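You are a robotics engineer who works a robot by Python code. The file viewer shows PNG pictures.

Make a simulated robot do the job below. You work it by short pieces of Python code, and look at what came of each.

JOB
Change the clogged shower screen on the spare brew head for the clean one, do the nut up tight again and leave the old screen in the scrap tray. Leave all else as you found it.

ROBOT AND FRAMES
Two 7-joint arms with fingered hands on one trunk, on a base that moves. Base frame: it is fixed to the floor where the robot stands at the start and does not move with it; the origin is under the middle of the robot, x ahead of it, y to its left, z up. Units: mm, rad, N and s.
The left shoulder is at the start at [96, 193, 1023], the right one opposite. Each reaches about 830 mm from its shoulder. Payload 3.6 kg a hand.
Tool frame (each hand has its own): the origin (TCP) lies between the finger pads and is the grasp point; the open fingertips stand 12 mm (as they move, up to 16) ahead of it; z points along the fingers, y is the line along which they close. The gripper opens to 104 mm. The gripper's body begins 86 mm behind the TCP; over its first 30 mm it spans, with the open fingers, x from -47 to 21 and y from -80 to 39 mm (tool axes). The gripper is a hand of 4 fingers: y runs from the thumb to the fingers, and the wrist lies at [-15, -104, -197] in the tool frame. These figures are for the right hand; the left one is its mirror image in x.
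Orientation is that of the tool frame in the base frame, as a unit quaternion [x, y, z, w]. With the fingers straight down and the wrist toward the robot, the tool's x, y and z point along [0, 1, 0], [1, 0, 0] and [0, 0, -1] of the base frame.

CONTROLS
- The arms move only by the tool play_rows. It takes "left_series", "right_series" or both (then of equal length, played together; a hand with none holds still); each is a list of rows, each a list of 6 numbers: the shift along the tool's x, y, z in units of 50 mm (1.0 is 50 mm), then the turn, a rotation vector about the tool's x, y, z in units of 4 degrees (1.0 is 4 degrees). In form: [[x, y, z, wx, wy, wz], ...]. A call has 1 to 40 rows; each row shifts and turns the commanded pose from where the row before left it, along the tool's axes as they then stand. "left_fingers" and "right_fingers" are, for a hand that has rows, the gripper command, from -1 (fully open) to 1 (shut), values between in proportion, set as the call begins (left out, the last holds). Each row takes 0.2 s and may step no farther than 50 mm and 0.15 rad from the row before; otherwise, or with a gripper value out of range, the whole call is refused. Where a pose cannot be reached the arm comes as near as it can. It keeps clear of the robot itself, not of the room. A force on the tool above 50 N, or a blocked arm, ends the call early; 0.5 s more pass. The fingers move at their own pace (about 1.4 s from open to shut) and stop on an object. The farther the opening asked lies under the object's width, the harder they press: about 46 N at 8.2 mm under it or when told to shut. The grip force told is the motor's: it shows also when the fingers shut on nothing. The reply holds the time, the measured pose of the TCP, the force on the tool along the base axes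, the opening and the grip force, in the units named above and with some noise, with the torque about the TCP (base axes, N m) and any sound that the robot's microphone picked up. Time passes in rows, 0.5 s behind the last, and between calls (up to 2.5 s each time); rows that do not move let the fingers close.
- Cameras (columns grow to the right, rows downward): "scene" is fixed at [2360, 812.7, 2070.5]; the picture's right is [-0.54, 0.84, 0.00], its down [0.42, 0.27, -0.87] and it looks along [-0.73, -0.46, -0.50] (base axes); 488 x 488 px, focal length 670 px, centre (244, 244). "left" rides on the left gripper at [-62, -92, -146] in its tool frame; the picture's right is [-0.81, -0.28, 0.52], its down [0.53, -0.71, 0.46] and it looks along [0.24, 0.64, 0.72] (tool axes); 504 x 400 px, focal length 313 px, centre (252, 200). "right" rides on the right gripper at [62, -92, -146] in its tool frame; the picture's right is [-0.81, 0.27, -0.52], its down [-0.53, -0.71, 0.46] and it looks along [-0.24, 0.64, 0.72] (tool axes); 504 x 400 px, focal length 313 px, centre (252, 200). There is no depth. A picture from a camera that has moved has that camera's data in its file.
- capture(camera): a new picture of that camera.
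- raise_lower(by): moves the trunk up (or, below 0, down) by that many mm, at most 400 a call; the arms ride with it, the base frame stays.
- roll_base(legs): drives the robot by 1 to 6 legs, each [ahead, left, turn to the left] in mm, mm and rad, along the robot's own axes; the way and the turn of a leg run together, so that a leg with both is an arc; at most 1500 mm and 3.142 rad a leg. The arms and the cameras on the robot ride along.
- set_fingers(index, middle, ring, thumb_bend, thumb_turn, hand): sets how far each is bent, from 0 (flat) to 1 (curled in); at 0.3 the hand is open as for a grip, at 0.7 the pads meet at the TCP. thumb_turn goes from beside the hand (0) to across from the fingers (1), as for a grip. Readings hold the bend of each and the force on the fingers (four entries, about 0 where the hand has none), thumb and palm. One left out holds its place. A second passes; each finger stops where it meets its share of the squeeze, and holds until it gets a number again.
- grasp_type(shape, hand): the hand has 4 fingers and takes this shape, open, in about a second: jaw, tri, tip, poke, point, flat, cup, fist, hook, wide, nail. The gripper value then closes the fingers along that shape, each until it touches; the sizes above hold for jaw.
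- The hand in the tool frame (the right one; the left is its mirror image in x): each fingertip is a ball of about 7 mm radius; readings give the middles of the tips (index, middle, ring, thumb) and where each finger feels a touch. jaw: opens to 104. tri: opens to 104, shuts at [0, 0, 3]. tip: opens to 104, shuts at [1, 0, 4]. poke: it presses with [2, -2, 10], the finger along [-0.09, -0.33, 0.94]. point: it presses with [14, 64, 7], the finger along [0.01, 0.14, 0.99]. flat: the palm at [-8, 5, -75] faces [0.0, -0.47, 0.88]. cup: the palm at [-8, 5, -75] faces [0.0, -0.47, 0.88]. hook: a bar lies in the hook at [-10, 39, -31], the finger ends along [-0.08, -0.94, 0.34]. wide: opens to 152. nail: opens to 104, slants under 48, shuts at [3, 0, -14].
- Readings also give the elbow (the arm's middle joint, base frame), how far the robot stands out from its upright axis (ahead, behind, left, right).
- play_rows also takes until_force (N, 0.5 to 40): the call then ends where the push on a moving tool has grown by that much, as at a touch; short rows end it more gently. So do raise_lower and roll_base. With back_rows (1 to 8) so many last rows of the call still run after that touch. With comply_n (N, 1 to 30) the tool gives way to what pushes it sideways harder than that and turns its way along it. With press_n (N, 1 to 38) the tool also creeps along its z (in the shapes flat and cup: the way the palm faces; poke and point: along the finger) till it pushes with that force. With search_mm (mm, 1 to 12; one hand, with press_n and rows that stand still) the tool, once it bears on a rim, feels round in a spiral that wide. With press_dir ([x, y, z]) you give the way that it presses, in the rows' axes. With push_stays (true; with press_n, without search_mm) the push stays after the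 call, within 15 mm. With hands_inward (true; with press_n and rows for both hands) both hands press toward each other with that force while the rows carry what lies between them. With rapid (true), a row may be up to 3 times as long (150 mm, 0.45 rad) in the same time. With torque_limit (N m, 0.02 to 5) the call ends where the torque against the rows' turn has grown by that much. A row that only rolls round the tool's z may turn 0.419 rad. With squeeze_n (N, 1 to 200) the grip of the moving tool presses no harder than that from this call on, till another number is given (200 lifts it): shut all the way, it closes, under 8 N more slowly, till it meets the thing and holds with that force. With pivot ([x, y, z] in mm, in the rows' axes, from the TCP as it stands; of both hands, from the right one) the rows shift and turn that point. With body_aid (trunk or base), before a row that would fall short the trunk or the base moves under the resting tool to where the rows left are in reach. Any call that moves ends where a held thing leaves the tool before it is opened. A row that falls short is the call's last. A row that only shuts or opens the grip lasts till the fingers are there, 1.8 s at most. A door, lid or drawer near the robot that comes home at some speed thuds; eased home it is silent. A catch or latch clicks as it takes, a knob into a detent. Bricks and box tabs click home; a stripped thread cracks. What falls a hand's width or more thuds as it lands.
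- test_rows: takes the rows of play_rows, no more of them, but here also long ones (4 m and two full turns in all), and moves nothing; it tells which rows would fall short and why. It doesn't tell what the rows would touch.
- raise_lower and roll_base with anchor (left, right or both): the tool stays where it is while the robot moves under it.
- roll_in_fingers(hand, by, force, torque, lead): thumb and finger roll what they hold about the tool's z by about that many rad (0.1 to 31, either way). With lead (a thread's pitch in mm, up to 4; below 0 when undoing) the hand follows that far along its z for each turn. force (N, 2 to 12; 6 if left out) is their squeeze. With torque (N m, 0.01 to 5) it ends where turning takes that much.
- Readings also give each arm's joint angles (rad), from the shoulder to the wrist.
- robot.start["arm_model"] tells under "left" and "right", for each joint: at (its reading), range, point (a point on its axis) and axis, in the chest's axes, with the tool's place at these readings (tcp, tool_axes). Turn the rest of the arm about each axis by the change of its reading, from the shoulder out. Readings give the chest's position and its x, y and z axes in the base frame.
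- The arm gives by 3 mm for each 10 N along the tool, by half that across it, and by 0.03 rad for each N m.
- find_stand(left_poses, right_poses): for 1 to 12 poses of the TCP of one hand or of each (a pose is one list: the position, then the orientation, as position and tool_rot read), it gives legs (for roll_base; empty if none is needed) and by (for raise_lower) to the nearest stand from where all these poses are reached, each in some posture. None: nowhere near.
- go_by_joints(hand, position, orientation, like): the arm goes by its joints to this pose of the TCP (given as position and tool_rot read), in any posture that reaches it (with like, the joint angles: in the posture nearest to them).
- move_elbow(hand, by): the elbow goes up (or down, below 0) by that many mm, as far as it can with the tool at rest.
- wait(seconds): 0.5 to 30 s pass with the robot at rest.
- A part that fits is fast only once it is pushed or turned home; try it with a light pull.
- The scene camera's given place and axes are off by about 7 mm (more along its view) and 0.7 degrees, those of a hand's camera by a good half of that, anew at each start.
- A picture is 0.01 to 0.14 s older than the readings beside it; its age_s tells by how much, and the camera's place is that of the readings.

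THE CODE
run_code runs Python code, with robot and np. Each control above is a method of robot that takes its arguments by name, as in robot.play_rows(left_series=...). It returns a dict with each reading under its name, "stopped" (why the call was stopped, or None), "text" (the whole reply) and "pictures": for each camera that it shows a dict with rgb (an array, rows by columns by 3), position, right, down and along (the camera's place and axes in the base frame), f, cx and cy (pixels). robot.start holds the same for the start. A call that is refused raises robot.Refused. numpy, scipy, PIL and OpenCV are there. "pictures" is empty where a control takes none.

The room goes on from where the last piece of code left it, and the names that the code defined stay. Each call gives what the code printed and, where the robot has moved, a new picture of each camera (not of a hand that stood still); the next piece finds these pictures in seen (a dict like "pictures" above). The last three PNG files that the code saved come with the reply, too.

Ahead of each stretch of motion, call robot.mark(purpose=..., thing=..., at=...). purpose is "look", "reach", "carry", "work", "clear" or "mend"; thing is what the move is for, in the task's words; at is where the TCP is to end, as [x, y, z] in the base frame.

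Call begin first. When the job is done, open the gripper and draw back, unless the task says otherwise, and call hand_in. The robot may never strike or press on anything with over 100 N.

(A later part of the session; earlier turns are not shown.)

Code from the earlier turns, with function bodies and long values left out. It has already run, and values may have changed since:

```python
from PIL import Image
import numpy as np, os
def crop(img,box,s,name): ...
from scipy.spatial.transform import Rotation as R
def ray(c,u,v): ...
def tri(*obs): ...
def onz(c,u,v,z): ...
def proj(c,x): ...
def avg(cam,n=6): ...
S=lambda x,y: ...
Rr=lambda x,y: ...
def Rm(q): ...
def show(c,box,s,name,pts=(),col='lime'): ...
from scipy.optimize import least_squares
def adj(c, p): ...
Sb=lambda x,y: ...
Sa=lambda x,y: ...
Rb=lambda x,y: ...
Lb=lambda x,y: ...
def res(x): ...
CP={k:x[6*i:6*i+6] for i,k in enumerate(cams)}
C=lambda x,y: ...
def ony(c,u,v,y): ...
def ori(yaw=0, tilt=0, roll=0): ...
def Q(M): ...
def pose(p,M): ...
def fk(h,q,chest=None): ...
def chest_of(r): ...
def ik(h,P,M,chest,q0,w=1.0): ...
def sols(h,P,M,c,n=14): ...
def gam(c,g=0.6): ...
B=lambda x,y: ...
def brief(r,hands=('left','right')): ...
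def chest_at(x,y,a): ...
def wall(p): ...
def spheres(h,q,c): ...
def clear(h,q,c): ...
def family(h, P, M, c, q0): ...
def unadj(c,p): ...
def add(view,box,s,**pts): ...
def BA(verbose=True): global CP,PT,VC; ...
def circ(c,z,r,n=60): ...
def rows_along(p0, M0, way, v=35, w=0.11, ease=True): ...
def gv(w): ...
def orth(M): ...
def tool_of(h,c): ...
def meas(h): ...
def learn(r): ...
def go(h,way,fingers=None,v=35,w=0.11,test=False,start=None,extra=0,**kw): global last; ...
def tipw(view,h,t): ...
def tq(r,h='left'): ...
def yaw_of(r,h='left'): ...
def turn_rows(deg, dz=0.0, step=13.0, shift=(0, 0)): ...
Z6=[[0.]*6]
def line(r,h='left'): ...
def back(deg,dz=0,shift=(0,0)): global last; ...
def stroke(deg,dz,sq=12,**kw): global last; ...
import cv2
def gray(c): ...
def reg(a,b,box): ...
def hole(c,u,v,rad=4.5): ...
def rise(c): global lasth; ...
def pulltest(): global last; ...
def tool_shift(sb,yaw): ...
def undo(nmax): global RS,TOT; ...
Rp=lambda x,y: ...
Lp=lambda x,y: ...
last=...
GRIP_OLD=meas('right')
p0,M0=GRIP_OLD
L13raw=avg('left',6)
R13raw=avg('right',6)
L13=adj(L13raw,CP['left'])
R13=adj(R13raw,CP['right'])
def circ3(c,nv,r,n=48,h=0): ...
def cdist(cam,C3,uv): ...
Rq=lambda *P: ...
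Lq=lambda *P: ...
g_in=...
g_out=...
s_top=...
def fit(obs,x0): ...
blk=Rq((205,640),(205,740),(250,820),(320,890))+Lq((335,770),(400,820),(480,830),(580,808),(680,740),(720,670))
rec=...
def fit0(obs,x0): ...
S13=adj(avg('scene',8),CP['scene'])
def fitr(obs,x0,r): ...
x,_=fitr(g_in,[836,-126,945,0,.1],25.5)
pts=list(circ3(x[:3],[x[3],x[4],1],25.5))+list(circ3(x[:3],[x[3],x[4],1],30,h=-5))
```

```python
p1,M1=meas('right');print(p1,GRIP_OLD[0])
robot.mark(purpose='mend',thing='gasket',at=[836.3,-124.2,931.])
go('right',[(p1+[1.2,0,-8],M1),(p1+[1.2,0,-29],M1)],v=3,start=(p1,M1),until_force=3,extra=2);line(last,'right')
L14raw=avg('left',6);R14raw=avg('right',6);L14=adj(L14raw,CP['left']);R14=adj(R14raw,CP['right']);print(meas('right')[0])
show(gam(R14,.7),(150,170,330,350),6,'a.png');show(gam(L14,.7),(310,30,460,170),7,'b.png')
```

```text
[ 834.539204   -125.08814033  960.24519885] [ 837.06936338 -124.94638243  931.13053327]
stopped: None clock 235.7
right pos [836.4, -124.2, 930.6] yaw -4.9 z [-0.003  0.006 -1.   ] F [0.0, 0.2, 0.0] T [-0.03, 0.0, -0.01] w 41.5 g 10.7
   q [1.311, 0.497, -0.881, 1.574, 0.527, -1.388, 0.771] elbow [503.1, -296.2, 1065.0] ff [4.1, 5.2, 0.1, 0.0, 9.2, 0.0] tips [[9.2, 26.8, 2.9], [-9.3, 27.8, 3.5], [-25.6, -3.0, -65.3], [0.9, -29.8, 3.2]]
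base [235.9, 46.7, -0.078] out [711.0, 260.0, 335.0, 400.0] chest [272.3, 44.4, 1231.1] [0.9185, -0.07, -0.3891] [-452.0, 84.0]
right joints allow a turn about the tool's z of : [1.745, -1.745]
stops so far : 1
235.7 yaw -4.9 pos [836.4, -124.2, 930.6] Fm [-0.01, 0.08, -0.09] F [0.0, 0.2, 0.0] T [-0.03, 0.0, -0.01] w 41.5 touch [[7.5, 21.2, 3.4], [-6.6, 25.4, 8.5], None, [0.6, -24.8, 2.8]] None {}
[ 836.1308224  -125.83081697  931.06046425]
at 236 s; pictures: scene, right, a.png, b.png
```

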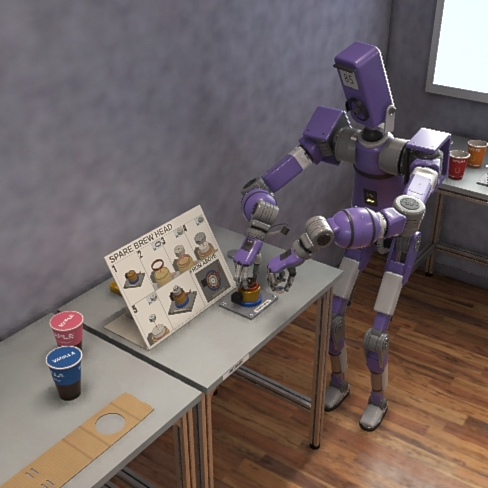

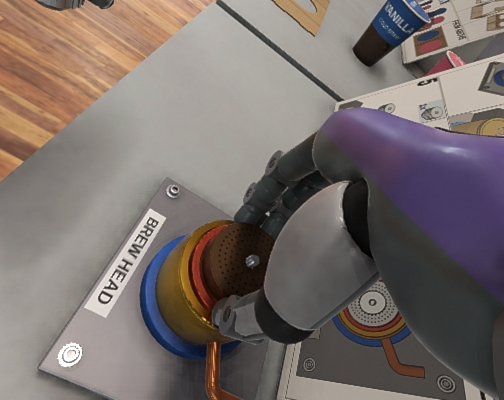

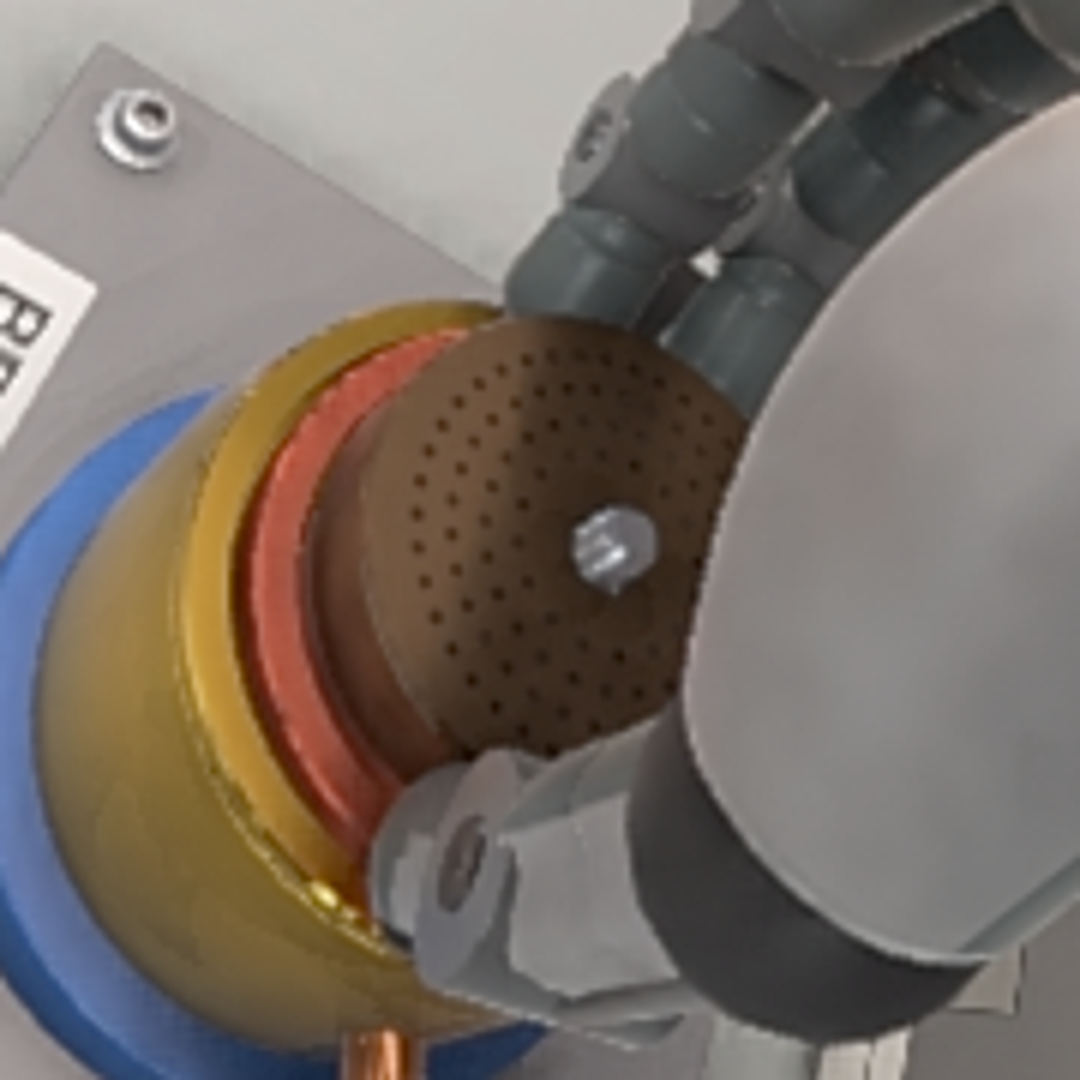

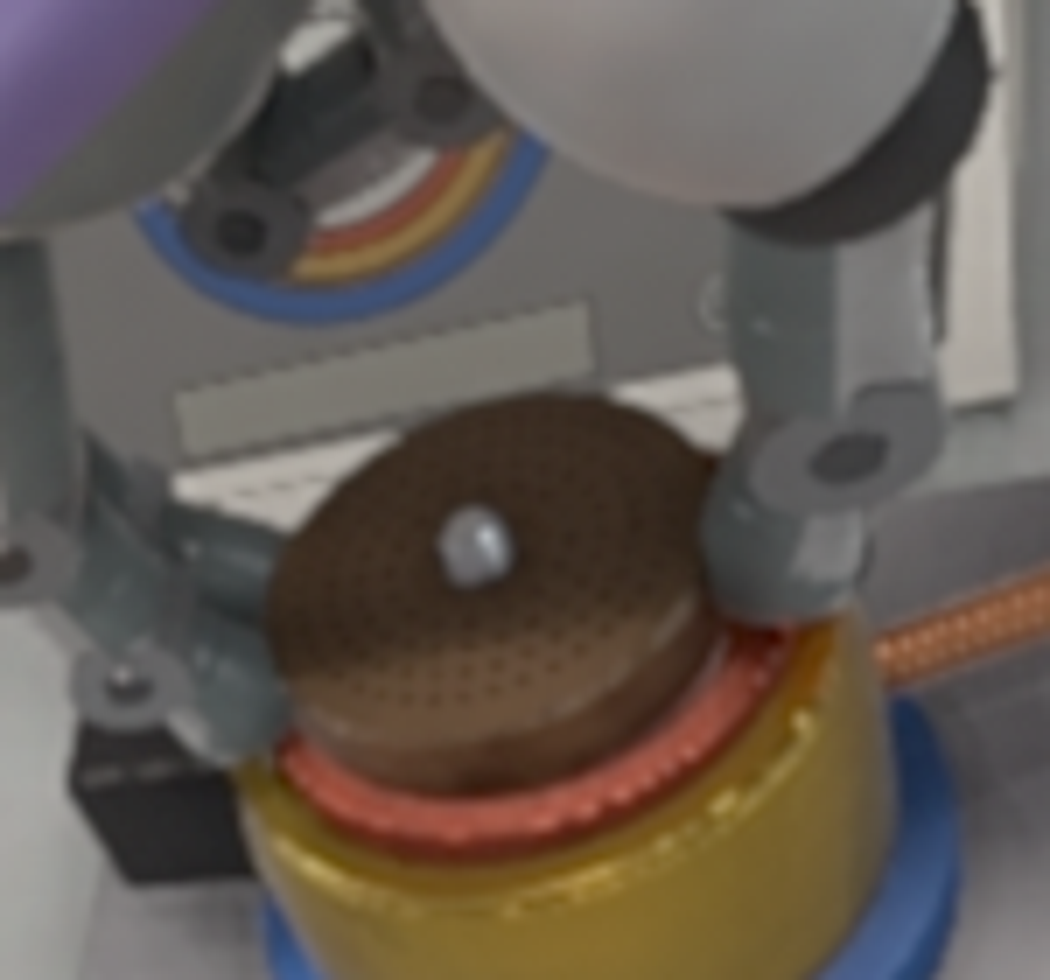

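```python
r=robot.play_rows(right_series=Z6*2+[[0,0,-2.3/50,0,0,0]]+Z6,right_fingers=gv(55));line(r,'right');brief(r,('right',))
L15=adj(avg('left',6),CP['left']);show(gam(L15,.7),(310,30,460,170),7,'c.png')
robot.mark(purpose='reach',thing='clogged shower screen',at=r['right_position'])
r=robot.play_rows(right_series=Z6*4,right_fingers=1,squeeze_n=8);line(r,'right');brief(r,('right',));last=r
L16=adj(avg('left',6),CP['left']);R16=adj(avg('right',6),CP['right']);GRIP_OLD=meas('right');print(GRIP_OLD[0])
show(gam(R16,.7),(150,170,330,350),6,'a.png');show(gam(L16,.7),(310,30,460,170),7,'b.png')
```

```text
237.8 yaw -4.9 pos [837.9, -123.8, 933.1] Fm None F [-0.2, -0.3, -1.1] T [0.03, -0.01, -0.02] w 55.1 touch None None {}
stopped: None clock 237.8
right pos [837.9, -123.8, 933.1] yaw -4.9 z [ 0.     0.006 -1.   ] F [-0.2, -0.3, -1.1] T [0.03, -0.01, -0.02] w 55.1 g 0.0
   q [1.316, 0.494, -0.88, 1.571, 0.529, -1.391, 0.77] elbow [507.0, -297.4, 1066.9] ff [0.0, 0.0, 0.0, 0.0, 0.0, 0.0] tips [[8.1, 34.6, 3.7], [-9.5, 34.0, 4.4], [-24.7, -7.1, -55.0], [-0.4, -35.2, 3.5]]
base [235.9, 46.7, -0.078] out [711.0, 260.0, 335.0, 399.0] chest [272.3, 44.5, 1231.1] [0.9185, -0.07, -0.3891] [-452.0, 84.0]
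right joints allow a turn about the tool's z of : [1.745, -1.745]
stops so far : 1
239.5 yaw -4.9 pos [837.8, -123.9, 932.7] Fm [0.04, -0.03, 0.38] F [1.0, 0.4, -0.7] T [-0.02, 0.0, 0.04] w 40.6 touch [[7.5, 20.2, 3.5], [-7.8, 20.6, 4.0], None, [-1.5, -27.2, 2.6]] None {}
stopped: None clock 239.5
right pos [837.8, -123.9, 932.7] yaw -4.9 z [ 0.     0.006 -1.   ] F [1.0, 0.4, -0.7] T [-0.02, 0.0, 0.04] w 40.6 g 8.0
   q [1.316, 0.494, -0.88, 1.571, 0.529, -1.391, 0.77] elbow [507.0, -297.4, 1066.9] ff [4.0, 4.6, 0.0, 0.1, 8.1, 0.0] tips [[9.3, 25.1, 3.5], [-9.0, 26.4, 4.1], [-25.4, -7.2, -61.0], [0.2, -32.2, 2.8]]
base [235.9, 46.7, -0.078] out [711.0, 260.0, 335.0, 399.0] chest [272.4, 44.4, 1231.1] [0.9185, -0.07, -0.3892] [-452.0, 84.0]
right joints allow a turn about the tool's z of : [1.745, -1.745]
stops so far : 1
[ 838.23089499 -123.45303254  934.00302081]
at 239 s; pictures: scene, c.png, a.png, b.png
```

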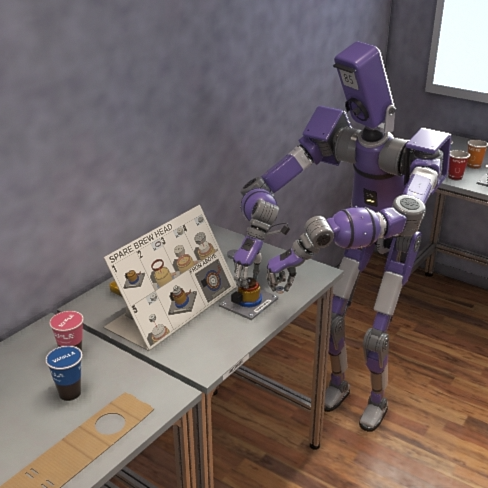

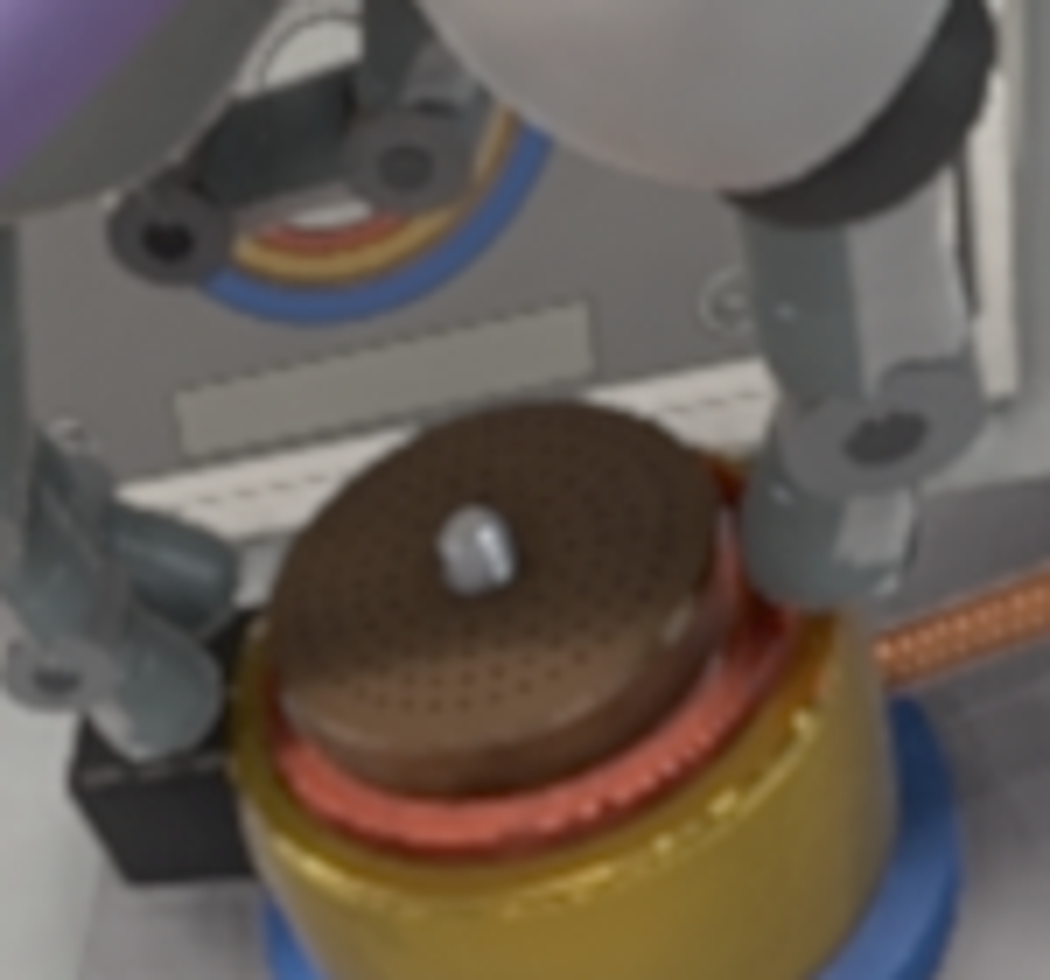

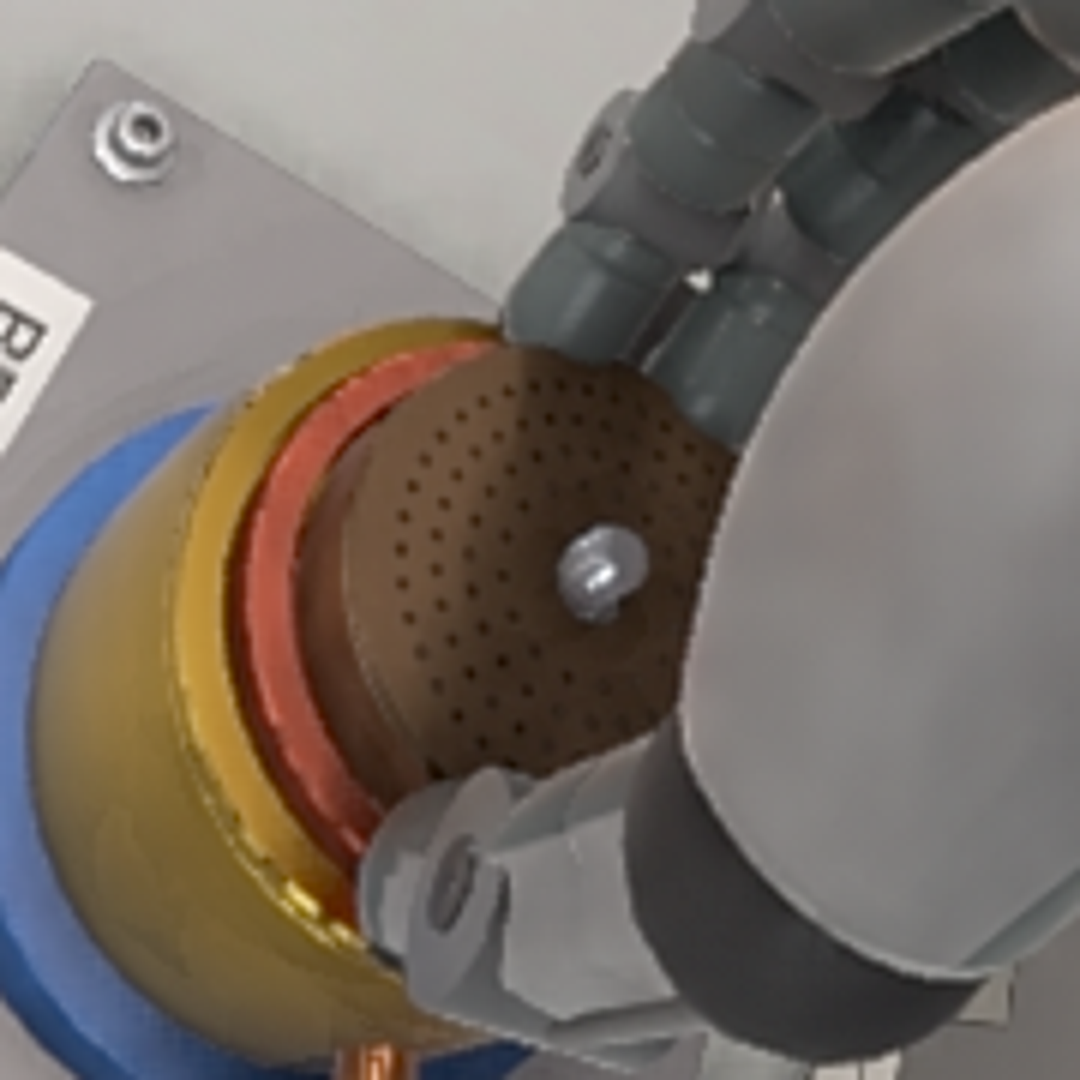

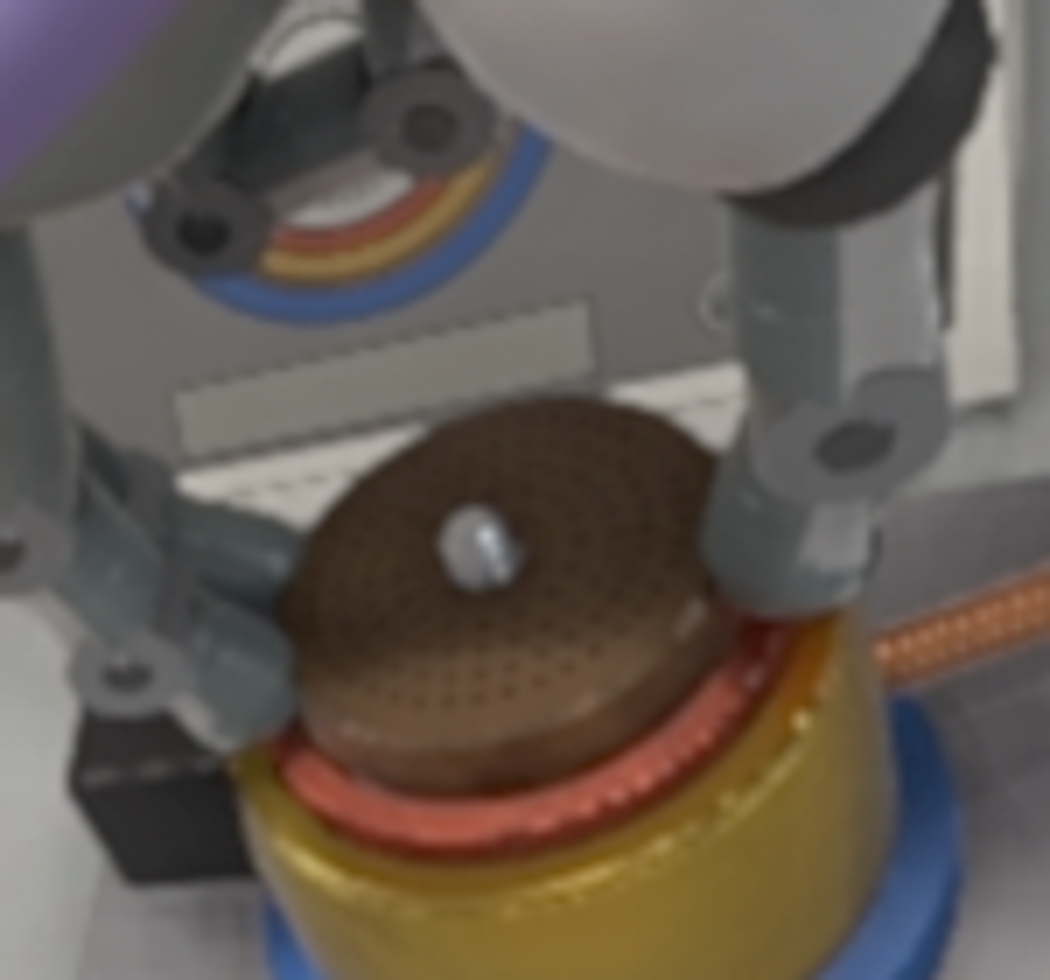

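```python
p0,M0=GRIP_OLD
robot.mark(purpose='carry',thing='clogged shower screen',at=[930.,-497.,866.])
go('right',[(p0+[1,0,4],M0),(p0+[1,0,24],M0)],v=4,start=(p0,M0),until_force=4,extra=2);line(last,'right')
L17=adj(avg('left',6),CP['left']);R17=adj(avg('right',6),CP['right'])
show(gam(R17,.7),(150,170,330,350),6,'a.png');show(gam(L17,.7),(310,30,460,170),7,'b.png')
```

```text
stopped: None clock 241.6
right pos [838.6, -123.9, 957.5] yaw -4.9 z [ 0.     0.006 -1.   ] F [-0.3, 0.5, 0.0] T [0.02, 0.01, -0.03] w 40.8 g 8.1
   q [1.351, 0.494, -0.862, 1.592, 0.553, -1.443, 0.761] elbow [508.3, -295.1, 1071.3] ff [4.0, 4.5, 0.0, 0.0, 8.2, 0.0] tips [[9.3, 25.1, 3.5], [-9.0, 26.4, 4.1], [-24.9, -4.6, -64.6], [0.2, -32.2, 2.8]]
base [235.9, 46.7, -0.078] out [711.0, 260.0, 335.0, 399.0] chest [272.3, 44.4, 1231.1] [0.9185, -0.07, -0.3891] [-452.0, 84.0]
right joints allow a turn about the tool's z of : [1.745, -1.745]
stops so far : 1
241.6 yaw -4.9 pos [838.6, -123.9, 957.5] Fm [-0.06, -0.18, 0.03] F [-0.3, 0.5, 0.0] T [0.02, 0.01, -0.03] w 40.8 touch [[7.4, 20.0, 3.5], [-7.8, 21.1, 3.7], None, [-0.3, -26.6, 2.3]] None {}
at 242 s; pictures: scene, right, a.png, b.png
```

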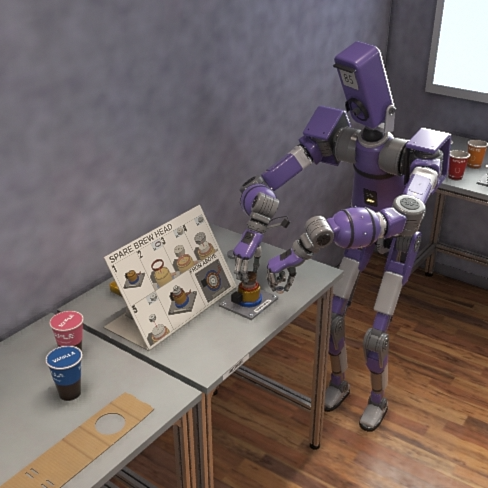

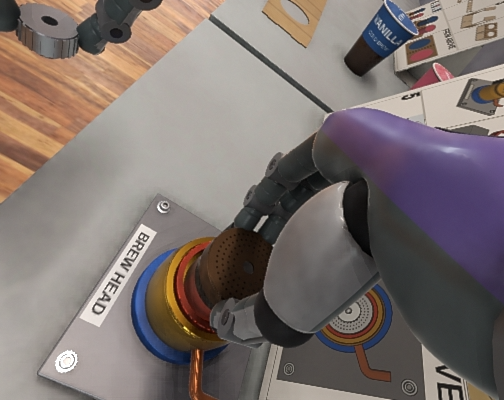

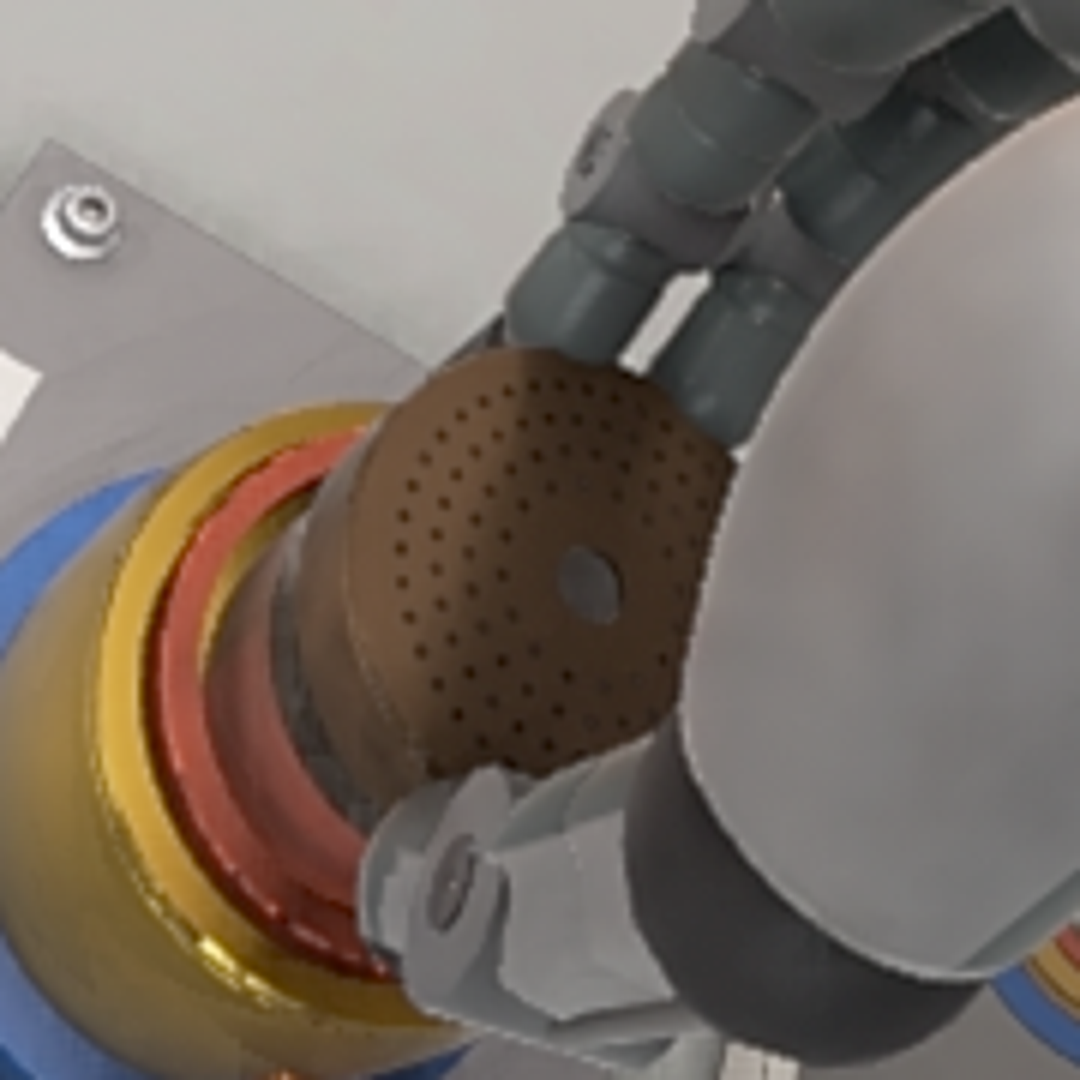

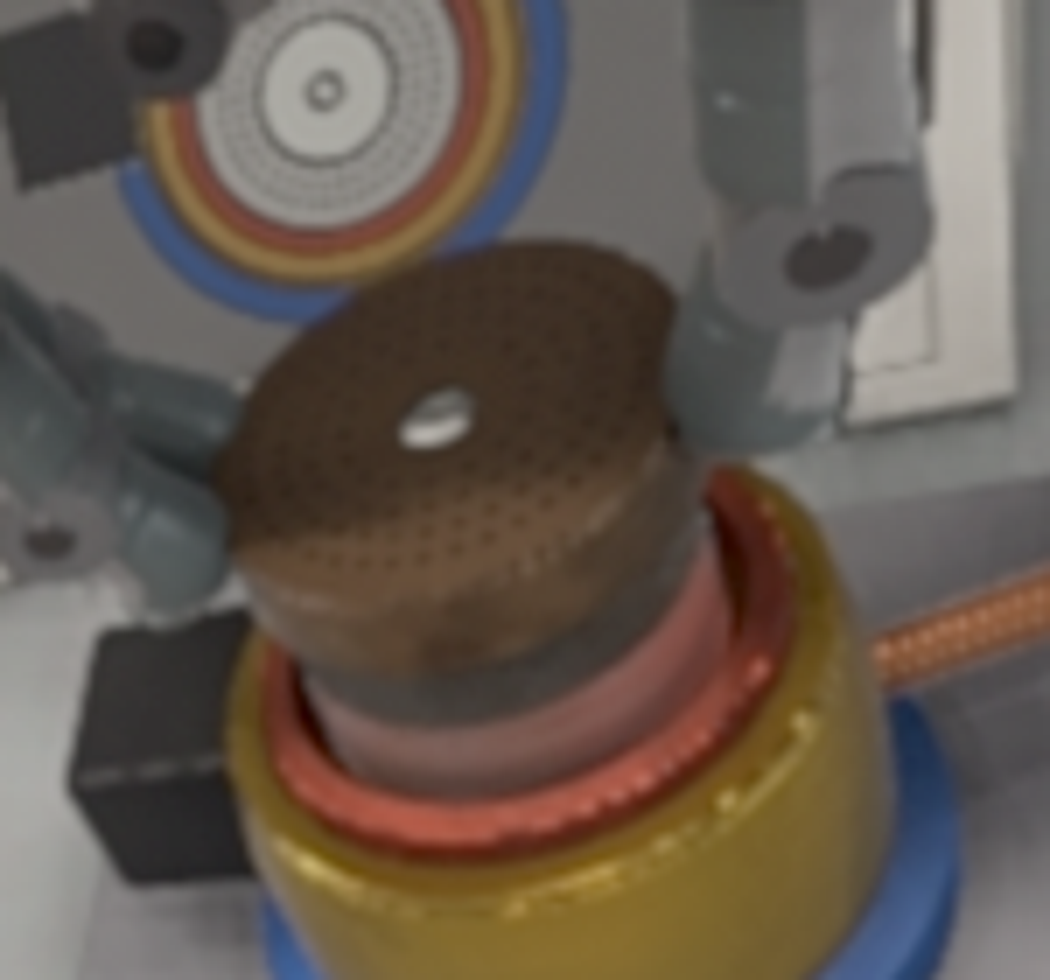

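```python
def chest_dz(dz):
    f=-dz/200.;cp,cM=chest_of(last)
    Zr=R.from_euler('z',-0.078).as_matrix()
    return (cp+Zr@np.array([41*f,0,-192*f]),cM@R.from_euler('y',13.5*f,degrees=True).as_matrix())
for dz in (0,-110):
    c=chest_dz(dz);print('== dz',dz,c[0].round())
    for h,p,M in [('right',[690,-440,965],ori(-35)),('right',[930,-495,868],ori(-30,10)),('right',[925,-490,872],ori(-30,20)),('right',[608,-327,863],ori(-5)),('right',[836,-124,935],ori(-5)),('left',[836,-124,950],ori(10)),('left',[836,-124,950],ori(-72))]:
        F=[q for q in family(h,np.array(p),M,c,np.zeros(7)) if q[0]>-.2 and -1.6<q[2]<.4]
        print(h,p)
        for q in F[::2]: print('    ',q.round(2),fk(h,q,c)[2][3].round(),clear(h,q,c))
```

```text
== dz 0 [ 272.   44. 1231.]
right [690, -440, 965]
     [ 1.73  1.45 -1.5   1.86  0.91 -1.08  1.14] [ 318. -459. 1209.] (28, 88)
     [ 1.19  1.42 -0.9   1.86  0.87 -1.15  1.08] [ 315. -458. 1187.] (29, 88)
     [ 0.73  1.26 -0.3   1.86  0.79 -1.29  0.94] [ 313. -448. 1135.] (40, 88)
     [-0.2   2.14 -0.    1.86  1.   -0.6   1.59] [ 374. -421. 1346.] (71, 88)
right [930, -495, 868]
right [925, -490, 872]
     [ 1.59  0.55 -1.5   0.31  0.97 -0.29  0.71] [ 527. -306. 1120.] (70, 36)
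     [ 1.5   0.52 -0.9   0.31  0.61 -0.35  0.51] [ 525. -303. 1111.] (70, 36)
     [ 1.44  0.45 -0.3   0.31  0.26 -0.39  0.28] [ 526. -295. 1104.] (70, 36)
     [ 1.44  0.36  0.3   0.31 -0.11 -0.4   0.02] [ 531. -286. 1102.] (70, 34)
right [608, -327, 863]
     [ 1.3   1.54 -1.5   2.16  0.52 -0.7   1.16] [ 285. -462. 1201.] (23, 130)
     [ 0.72  1.53 -0.9   2.16  0.54 -0.72  1.13] [ 281. -461. 1195.] (23, 130)
     [ 0.16  1.47 -0.3   2.16  0.57 -0.76  1.03] [ 270. -459. 1177.] (25, 130)
     [ 0.16  0.58  0.3   2.16  0.6  -1.34  0.11] [ 229. -323.  967.] (157, 130)
right [836, -124, 935]
     [ 1.72  0.64 -1.5   1.58  0.8  -1.15  1.1 ] [ 524. -330. 1160.] (173, 90)
     [ 1.33  0.51 -0.9   1.58  0.54 -1.39  0.79] [ 504. -298. 1068.] (204, 90)
     [ 1.05  0.12 -0.3   1.58  0.11 -1.56  0.31] [ 485. -193.  993.] (307, 90)
left [836, -124, 950]
     [ 1.77 -0.18 -1.5   0.92  0.71 -1.41  1.41] [ 593.  127. 1164.] (365, 94)
     [ 1.47 -0.3  -0.9   0.92  0.08 -1.54  1.11] [ 561.  102. 1100.] (365, 94)
left [836, -124, 950]
     [ 1.8  -0.01 -1.5   0.77  1.7  -0.91 -0.51] [ 609.  179. 1173.] (424, 97)
     [ 1.69 -0.04 -1.2   0.77  1.4  -1.04 -0.51] [ 603.  173. 1146.] (424, 97)
     [ 1.5  -0.19 -0.6   0.77  0.84 -1.27 -0.63] [ 580.  140. 1107.] (424, 97)
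== dz -110 [ 295.   43. 1126.]
right [690, -440, 965]
     [ 2.18  1.52 -1.5   1.94  1.1  -1.34  0.99] [ 318. -463. 1121.] (24, 88)
     [ 1.6   1.51 -0.9   1.94  1.08 -1.37  0.97] [ 320. -463. 1111.] (24, 88)
     [ 1.08  1.42 -0.3   1.94  1.02 -1.46  0.92] [ 326. -461. 1083.] (27, 88)
     [ 0.95  1.2  -0.    1.94  0.88 -1.66  0.78] [ 347. -446. 1024.] (44, 88)
     [ 1.08  0.68  0.3   1.94  0.4  -2.    0.31] [ 428. -365.  928.] (91, 88)
right [930, -495, 868]
     [ 1.94  0.75 -1.5   0.65  1.14 -0.71  0.55] [ 527. -360. 1078.] (61, 44)
     [ 1.75  0.7  -0.9   0.65  0.76 -0.84  0.41] [ 528. -351. 1046.] (61, 45)
     [ 1.64  0.56 -0.3   0.65  0.36 -0.94  0.21] [ 538. -327. 1019.] (61, 43)
     [ 1.64  0.37  0.3   0.65 -0.09 -0.97 -0.04] [ 558. -290. 1011.] (61, 34)
right [925, -490, 872]
     [ 1.88  0.91 -1.5   0.99  0.72 -0.64  0.99] [ 490. -394. 1070.] (70, 46)
     [ 1.59  0.84 -0.9   0.99  0.55 -0.77  0.73] [ 487. -382. 1022.] (70, 46)
     [ 1.41  0.63 -0.3   0.99  0.3  -0.88  0.41] [ 499. -345.  974.] (70, 46)
     [ 1.41  0.33  0.3   0.99 -0.02 -0.92 -0.01] [ 531. -279.  951.] (70, 46)
right [608, -327, 863]
     [ 1.77  1.74 -1.5   2.37  0.93 -0.88  0.89] [ 251. -461. 1125.] (22, 130)
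     [ 1.09  1.8  -0.9   2.37  0.89 -0.76  1.01] [ 264. -458. 1165.] (25, 130)
right [836, -124, 935]
     [ 2.09  0.7  -1.5   1.73  1.   -1.32  1.1 ] [ 541. -348. 1114.] (157, 90)
     [ 1.66  0.56 -0.9   1.73  0.72 -1.62  0.84] [ 543. -317. 1015.] (188, 90)
     [ 1.36  0.13 -0.3   1.73  0.18 -1.86  0.34] [ 541. -203.  926.] (302, 90)
left [836, -124, 950]
     [ 2.13 -0.13 -1.5   1.1   0.92 -1.57  1.45] [ 626.  142. 1126.] (365, 94)
     [ 1.77 -0.27 -0.9   1.1   0.23 -1.8   1.11] [ 603.  108. 1037.] (365, 94)
left [836, -124, 950]
     [ 2.13  0.08 -1.5   1.01  1.73 -1.02 -0.3 ] [ 639.  206. 1126.] (424, 97)
     [ 1.84 -0.03 -0.9   1.01  1.17 -1.35 -0.34] [ 629.  178. 1054.] (424, 97)
     [ 1.66 -0.3  -0.3   1.01  0.57 -1.62 -0.57] [ 598.  113. 1015.] (424, 97)
at 242 s; pictures: none, as the robot has not moved
```

```python
def check(h,way,c=None):
    p,M=meas(h);c=c or chest_of(last);q=np.array(last[h+'_joint angles']);out=[]
    for r_ in rows_along(p,M,way,30,.11):
        p=p+M@np.array(r_[:3])*50;M=M@R.from_rotvec(np.radians(np.array(r_[3:])*4)).as_matrix()
        q0=q.copy()
        def f(x):
            a,m,_=fk(h,x,c);return np.concatenate([a-p,300*R.from_matrix(m@M.T).as_rotvec(),3*(x-q0)])
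        q=least_squares(f,q).x;out.append(clear(h,q,c))
    return np.min(out,0),q.round(2),fk(h,q,c)[2][3].round()
way=[([815,-130,980],ori(-5)),([705,-190,982],ori(-10)),([675,-310,975],ori(-22)),([695,-440,965],ori(-35))]
print(check('right',way));t=go('right',way,test=True,v=28);print(t)
if t.startswith('every'):
    go('right',way,v=28);line(last,'right')
    R18=adj(avg('right',6),CP['right']);show(gam(R18,.8),(0,0,504,400),2.2,'a.png',[[1014,-554,850],[880,-460,850]])
    L18raw=avg('left',8);L18=adj(L18raw,CP['left']);show(gam(L18,.7),(327,71,437,171),10,'b.png')
```

```text
(array([34, 41]), array([ 0.87,  1.32, -0.5 ,  1.84,  0.82, -1.24,  0.99]), array([ 318., -452., 1154.]))
every row is in reach
right fingertips at the last pose, as now bent (base frame): [[719.0, -445.0, 962.0], [710.0, -461.0, 962.0], [675.0, -456.0, 1031.0], [668.0, -420.0, 963.0]]
stopped: None clock 245.9
right pos [694.5, -439.2, 965.2] yaw -35.1 z [ 0.003 -0.005 -1.   ] F [1.2, -0.5, -0.8] T [-0.01, -0.01, 0.05] w 40.8 g 8.2
   q [0.873, 1.318, -0.503, 1.845, 0.813, -1.239, 1.002] elbow [321.1, -452.8, 1155.0] ff [3.9, 4.4, 0.0, 0.0, 8.1, 0.1] tips [[9.3, 25.1, 3.5], [-9.0, 26.4, 4.1], [-24.9, -4.6, -64.6], [0.2, -32.2, 2.8]]
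base [236.0, 46.7, -0.078] out [711.0, 260.0, 335.0, 560.0] chest [271.7, 44.4, 1232.3] [0.9194, -0.07, -0.387] [-452.0, 84.0]
right joints allow a turn about the tool's z of : [2.618, -2.443]
stops so far : 1
245.9 yaw -35.1 pos [694.5, -439.2, 965.2] Fm None F [1.2, -0.5, -0.8] T [-0.01, -0.01, 0.05] w 40.8 touch [[7.5, 19.7, 3.9], [-8.6, 21.2, 4.2], None, [0.6, -27.3, 3.6]] None {}
at 246 s; pictures: scene, right, a.png, b.png
```

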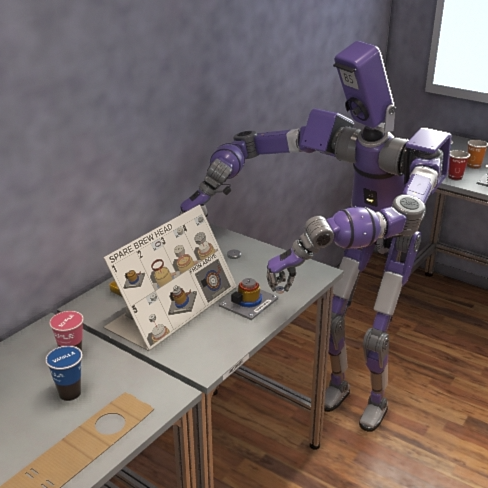

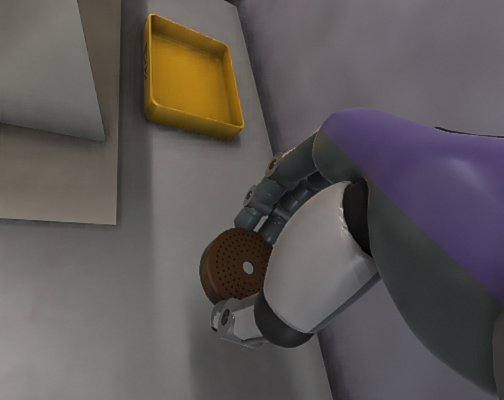

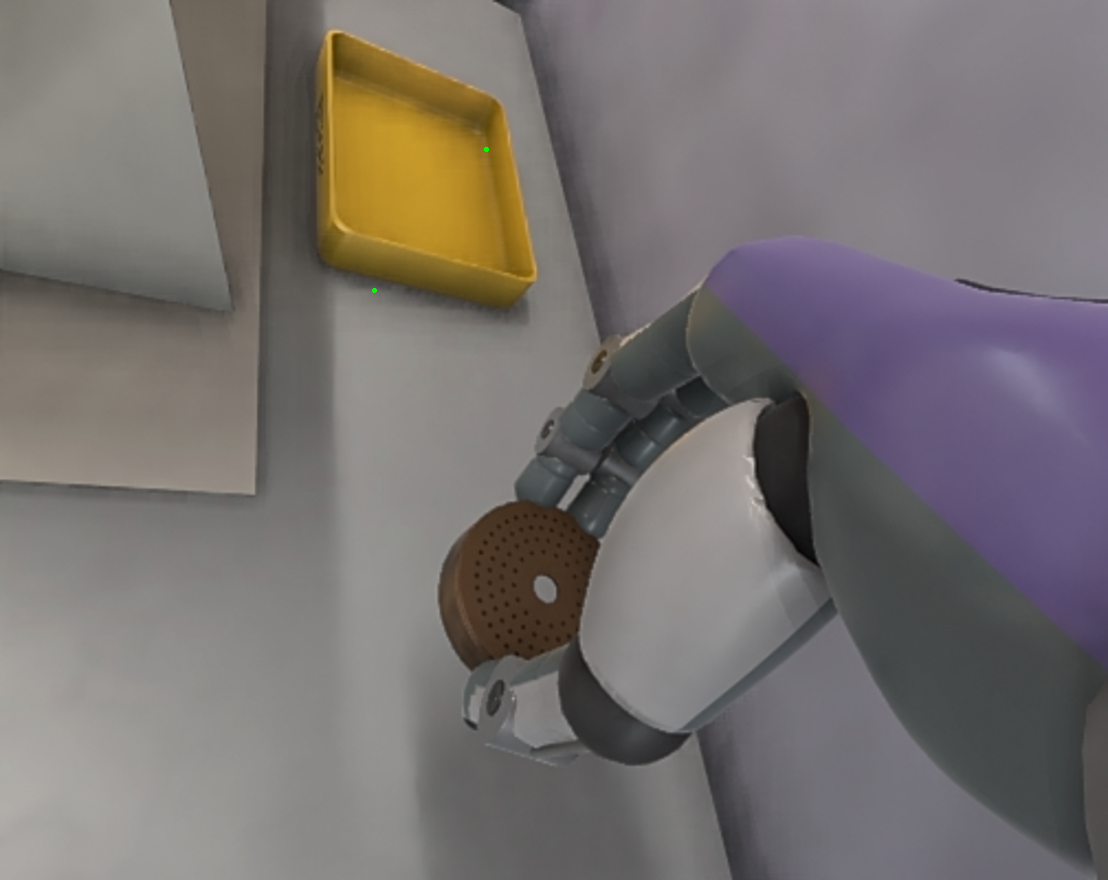

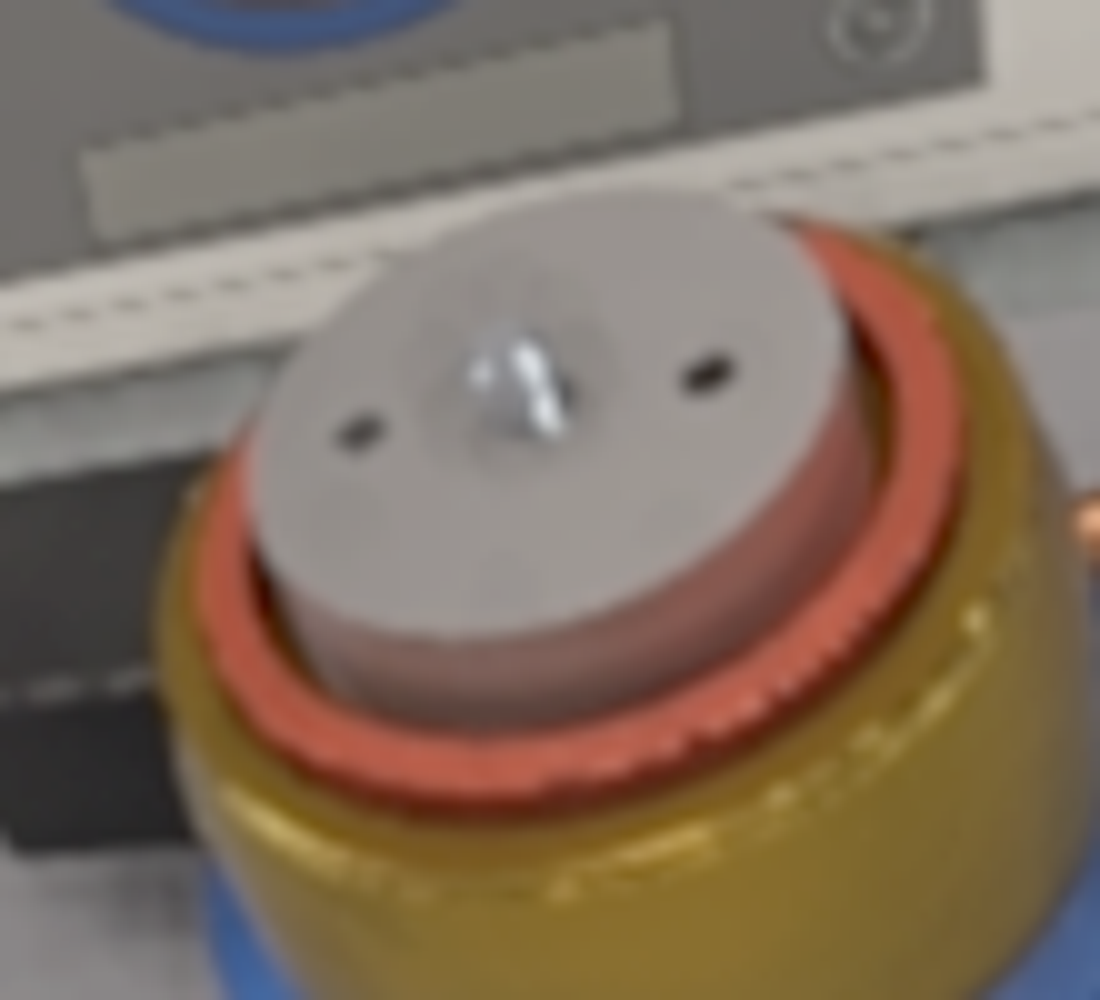

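```python
R18=adj(avg('right',10),CP['right'])
Tq=lambda x,y:(R18,x/2.2,y/2.2)
zt=851.5
print('bottom near',onz(*Tq(322,262),zt),onz(*Tq(505,308),zt),'floor far',onz(*Tq(335,80),zt+2),onz(*Tq(482,130),zt+2))
for h_ in (20,24,28): print(h_,[onz(*Tq(*p),zt+h_) for p in [(333,228),(540,281),(500,97),(330,29)]])
print('table back edge',onz(*Tq(522,15),zt),onz(*Tq(600,335),zt),onz(*Tq(730,875),zt),'foot',onz(*Tq(255,493),zt+2),onz(*Tq(266,0),zt+2))
a=onz(*Tq(320,258),zt);b=onz(*Tq(316,70),zt);print(a,b)
U,W_=np.meshgrid(np.linspace(1,0,600),np.linspace(30,-4,170))
X=a[None,None]+(b-a)[None,None]*U[...,None];X[...,2]+=W_
d=X-R18['position'];z_=d@R18['along'];mu=(R18['cx']+R18['f']*(d@R18['right'])/z_-.5).astype(np.float32);mv=(R18['cy']+R18['f']*(d@R18['down'])/z_-.5).astype(np.float32)
Image.fromarray(cv2.remap(gam(R18,.6)['rgb'],mu,mv,cv2.INTER_CUBIC)).save('a.png')
```

```text
bottom near [ 891.3 -434.8  851.5] [ 881.5 -534.8  851.5] floor far [1028.3 -456.   853.5] [1026.8 -551.9  853.5]
20 [array([ 894.8, -434.7,  871.5]), array([ 887.4, -547.8,  871.5]), array([1040.1, -559.1,  871.5]), array([1045.4, -450. ,  871.5])]
24 [array([ 890.8, -433.2,  875.5]), array([ 883.5, -544.3,  875.5]), array([1033.6, -555.4,  875.5]), array([1038.8, -448.1,  875.5])]
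28 [array([ 886.8, -431.6,  879.5]), array([ 879.6, -540.8,  879.5]), array([1027.2, -551.7,  879.5]), array([1032.3, -446.3,  879.5])]
table back edge [1192.  -627.1  851.5] [ 872.6 -599.6  851.5] [ 591.  -574.5  851.5] foot [ 769.4 -396.4  853.5] [1079.8 -422.1  853.5]
[ 893.6 -434.1  851.5] [1034.5 -446.4  851.5]
at 246 s; pictures: a.png
```

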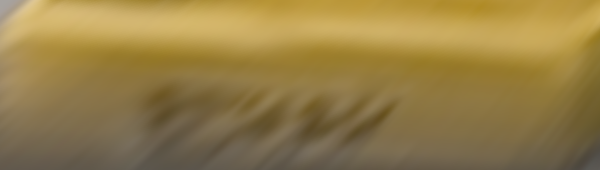

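```python
c=chest_dz(-120)
for h,p,M in [('right',[945,-492,868],ori(-30,10)),('right',[608,-327,865],ori(-5)),('right',[608,-327,900],ori(-5))]:
    F=[q for q in family(h,np.array(p),M,c,np.zeros(7)) if q[0]>-.2 and -1.6<q[2]<.4]
    print(h,p)
    for q in F[::2]: print('    ',q.round(2),fk(h,q,c)[2][3].round(),clear(h,q,c))
r=robot.raise_lower(by=-120,anchor='both');brief(r);last=r;line(r,'right');line(r,'left')
```

```text
right [945, -492, 868]
     [ 1.98  0.66 -1.5   0.48  1.22 -0.7   0.43] [ 548. -337. 1074.] (65, 31)
     [ 1.84  0.61 -0.9   0.48  0.78 -0.81  0.33] [ 549. -331. 1052.] (65, 33)
     [ 1.75  0.5  -0.3   0.48  0.33 -0.88  0.17] [ 556. -314. 1035.] (65, 30)
     [ 1.75  0.37  0.3   0.48 -0.14 -0.89 -0.02] [ 569. -291. 1032.] (65, 21)
right [608, -327, 865]
     [ 1.83  1.75 -1.5   2.38  0.97 -0.91  0.86] [ 248. -460. 1117.] (22, 130)
     [ 1.14  1.81 -0.9   2.38  0.94 -0.78  0.98] [ 261. -457. 1161.] (26, 130)
right [608, -327, 900]
     [ 1.99  1.77 -1.5   2.4   1.11 -1.02  0.78] [ 243. -459. 1113.] (22, 120)
     [ 1.29  1.83 -0.9   2.4   1.11 -0.86  0.87] [ 249. -455. 1162.] (27, 120)
stopped: None clock 248.4
left pos [887.9, 16.7, 986.5] yaw -58.2 z [-0.001  0.004 -1.   ] F [0.6, 0.9, -0.4] T [0.02, 0.0, -0.02] w 18.5 g 5.8
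   q [2.155, 0.38, -1.311, 1.145, 1.592, -1.189, -0.195] elbow [639.6, 301.0, 1114.7] ff [5.1, 0.1, 0.0, 0.0, 5.1, 0.0] tips [[-0.2, 17.3, 4.2], [8.8, -2.0, -58.2], [25.6, -5.0, -65.2], [-1.2, -18.1, 3.8]]
right pos [695.1, -439.0, 965.3] yaw -35.0 z [-0.001 -0.003 -1.   ] F [-1.3, -0.7, -0.3] T [-0.02, -0.04, 0.0] w 40.0 g 8.1
   q [1.216, 1.41, -0.351, 1.937, 1.035, -1.511, 0.902] elbow [337.1, -459.5, 1072.9] ff [3.6, 4.2, 0.0, 0.0, 7.5, 0.0] tips [[9.0, 23.3, 3.7], [-8.1, 25.6, 3.6], [-24.9, -4.6, -64.6], [0.2, -32.2, 2.8]]
base [235.9, 46.7, -0.078] out [711.0, 277.0, 357.0, 567.0] chest [300.1, 43.6, 1112.6] [0.8405, -0.064, -0.538] [-332.0, 204.0]
stops so far : 1
248.4 yaw -35.0 pos [695.1, -439.0, 965.3] Fm None F [-1.3, -0.7, -0.3] T [-0.02, -0.04, 0.0] w 40.0 touch [[7.0, 20.2, 4.5], [-7.9, 21.1, 4.2], None, [-0.6, -27.7, 3.5]] None {}
248.4 yaw -58.2 pos [887.9, 16.7, 986.5] Fm None F [0.6, 0.9, -0.4] T [0.02, 0.0, -0.02] w 18.5 touch [[-0.2, 12.0, 4.3], None, None, [-2.7, -12.1, 2.6]] None {}
at 248 s; pictures: scene
```

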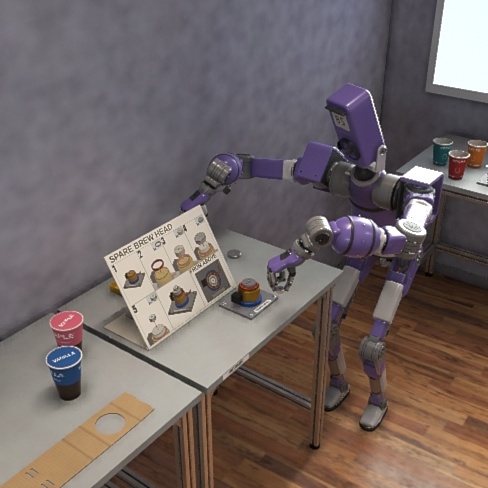

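```python
best=None
for yw,tl in [(-30,10),(-24,12),(-20,14)]:
    way=[([820,-478,940],ori((yw-35)/2,tl*.6)),([915,-494,915],ori(yw,tl)),([940,-496,895],ori(yw,tl))]
    print(yw,tl,check('right',way),check('right',way+[([940,-496,872],ori(yw,tl))]),go('right',way+[([940,-496,868],ori(yw,tl))],test=True,v=28).split('\n')[0])
```

```text
-30 10 (array([34,  3]), array([ 1.82,  0.63, -0.64,  0.62,  0.6 , -0.95,  0.29]), array([ 544., -340., 1041.])) (array([34,  4]), array([ 1.78,  0.62, -0.63,  0.6 ,  0.6 , -0.9 ,  0.29]), array([ 544., -337., 1033.])) every row is in reach
-24 12 (array([34,  9]), array([ 1.77,  0.67, -0.6 ,  0.67,  0.69, -0.91,  0.16]), array([ 534., -349., 1034.])) (array([34,  9]), array([ 1.74,  0.66, -0.6 ,  0.65,  0.69, -0.86,  0.16]), array([ 534., -346., 1025.])) every row is in reach
-20 14 (array([33, 14]), array([ 1.74,  0.7 , -0.58,  0.71,  0.76, -0.87,  0.07]), array([ 527., -355., 1027.])) (array([33, 13]), array([ 1.71,  0.69, -0.58,  0.68,  0.76, -0.82,  0.06]), array([ 526., -352., 1019.])) every row is in reach
at 248 s; pictures: scene
```

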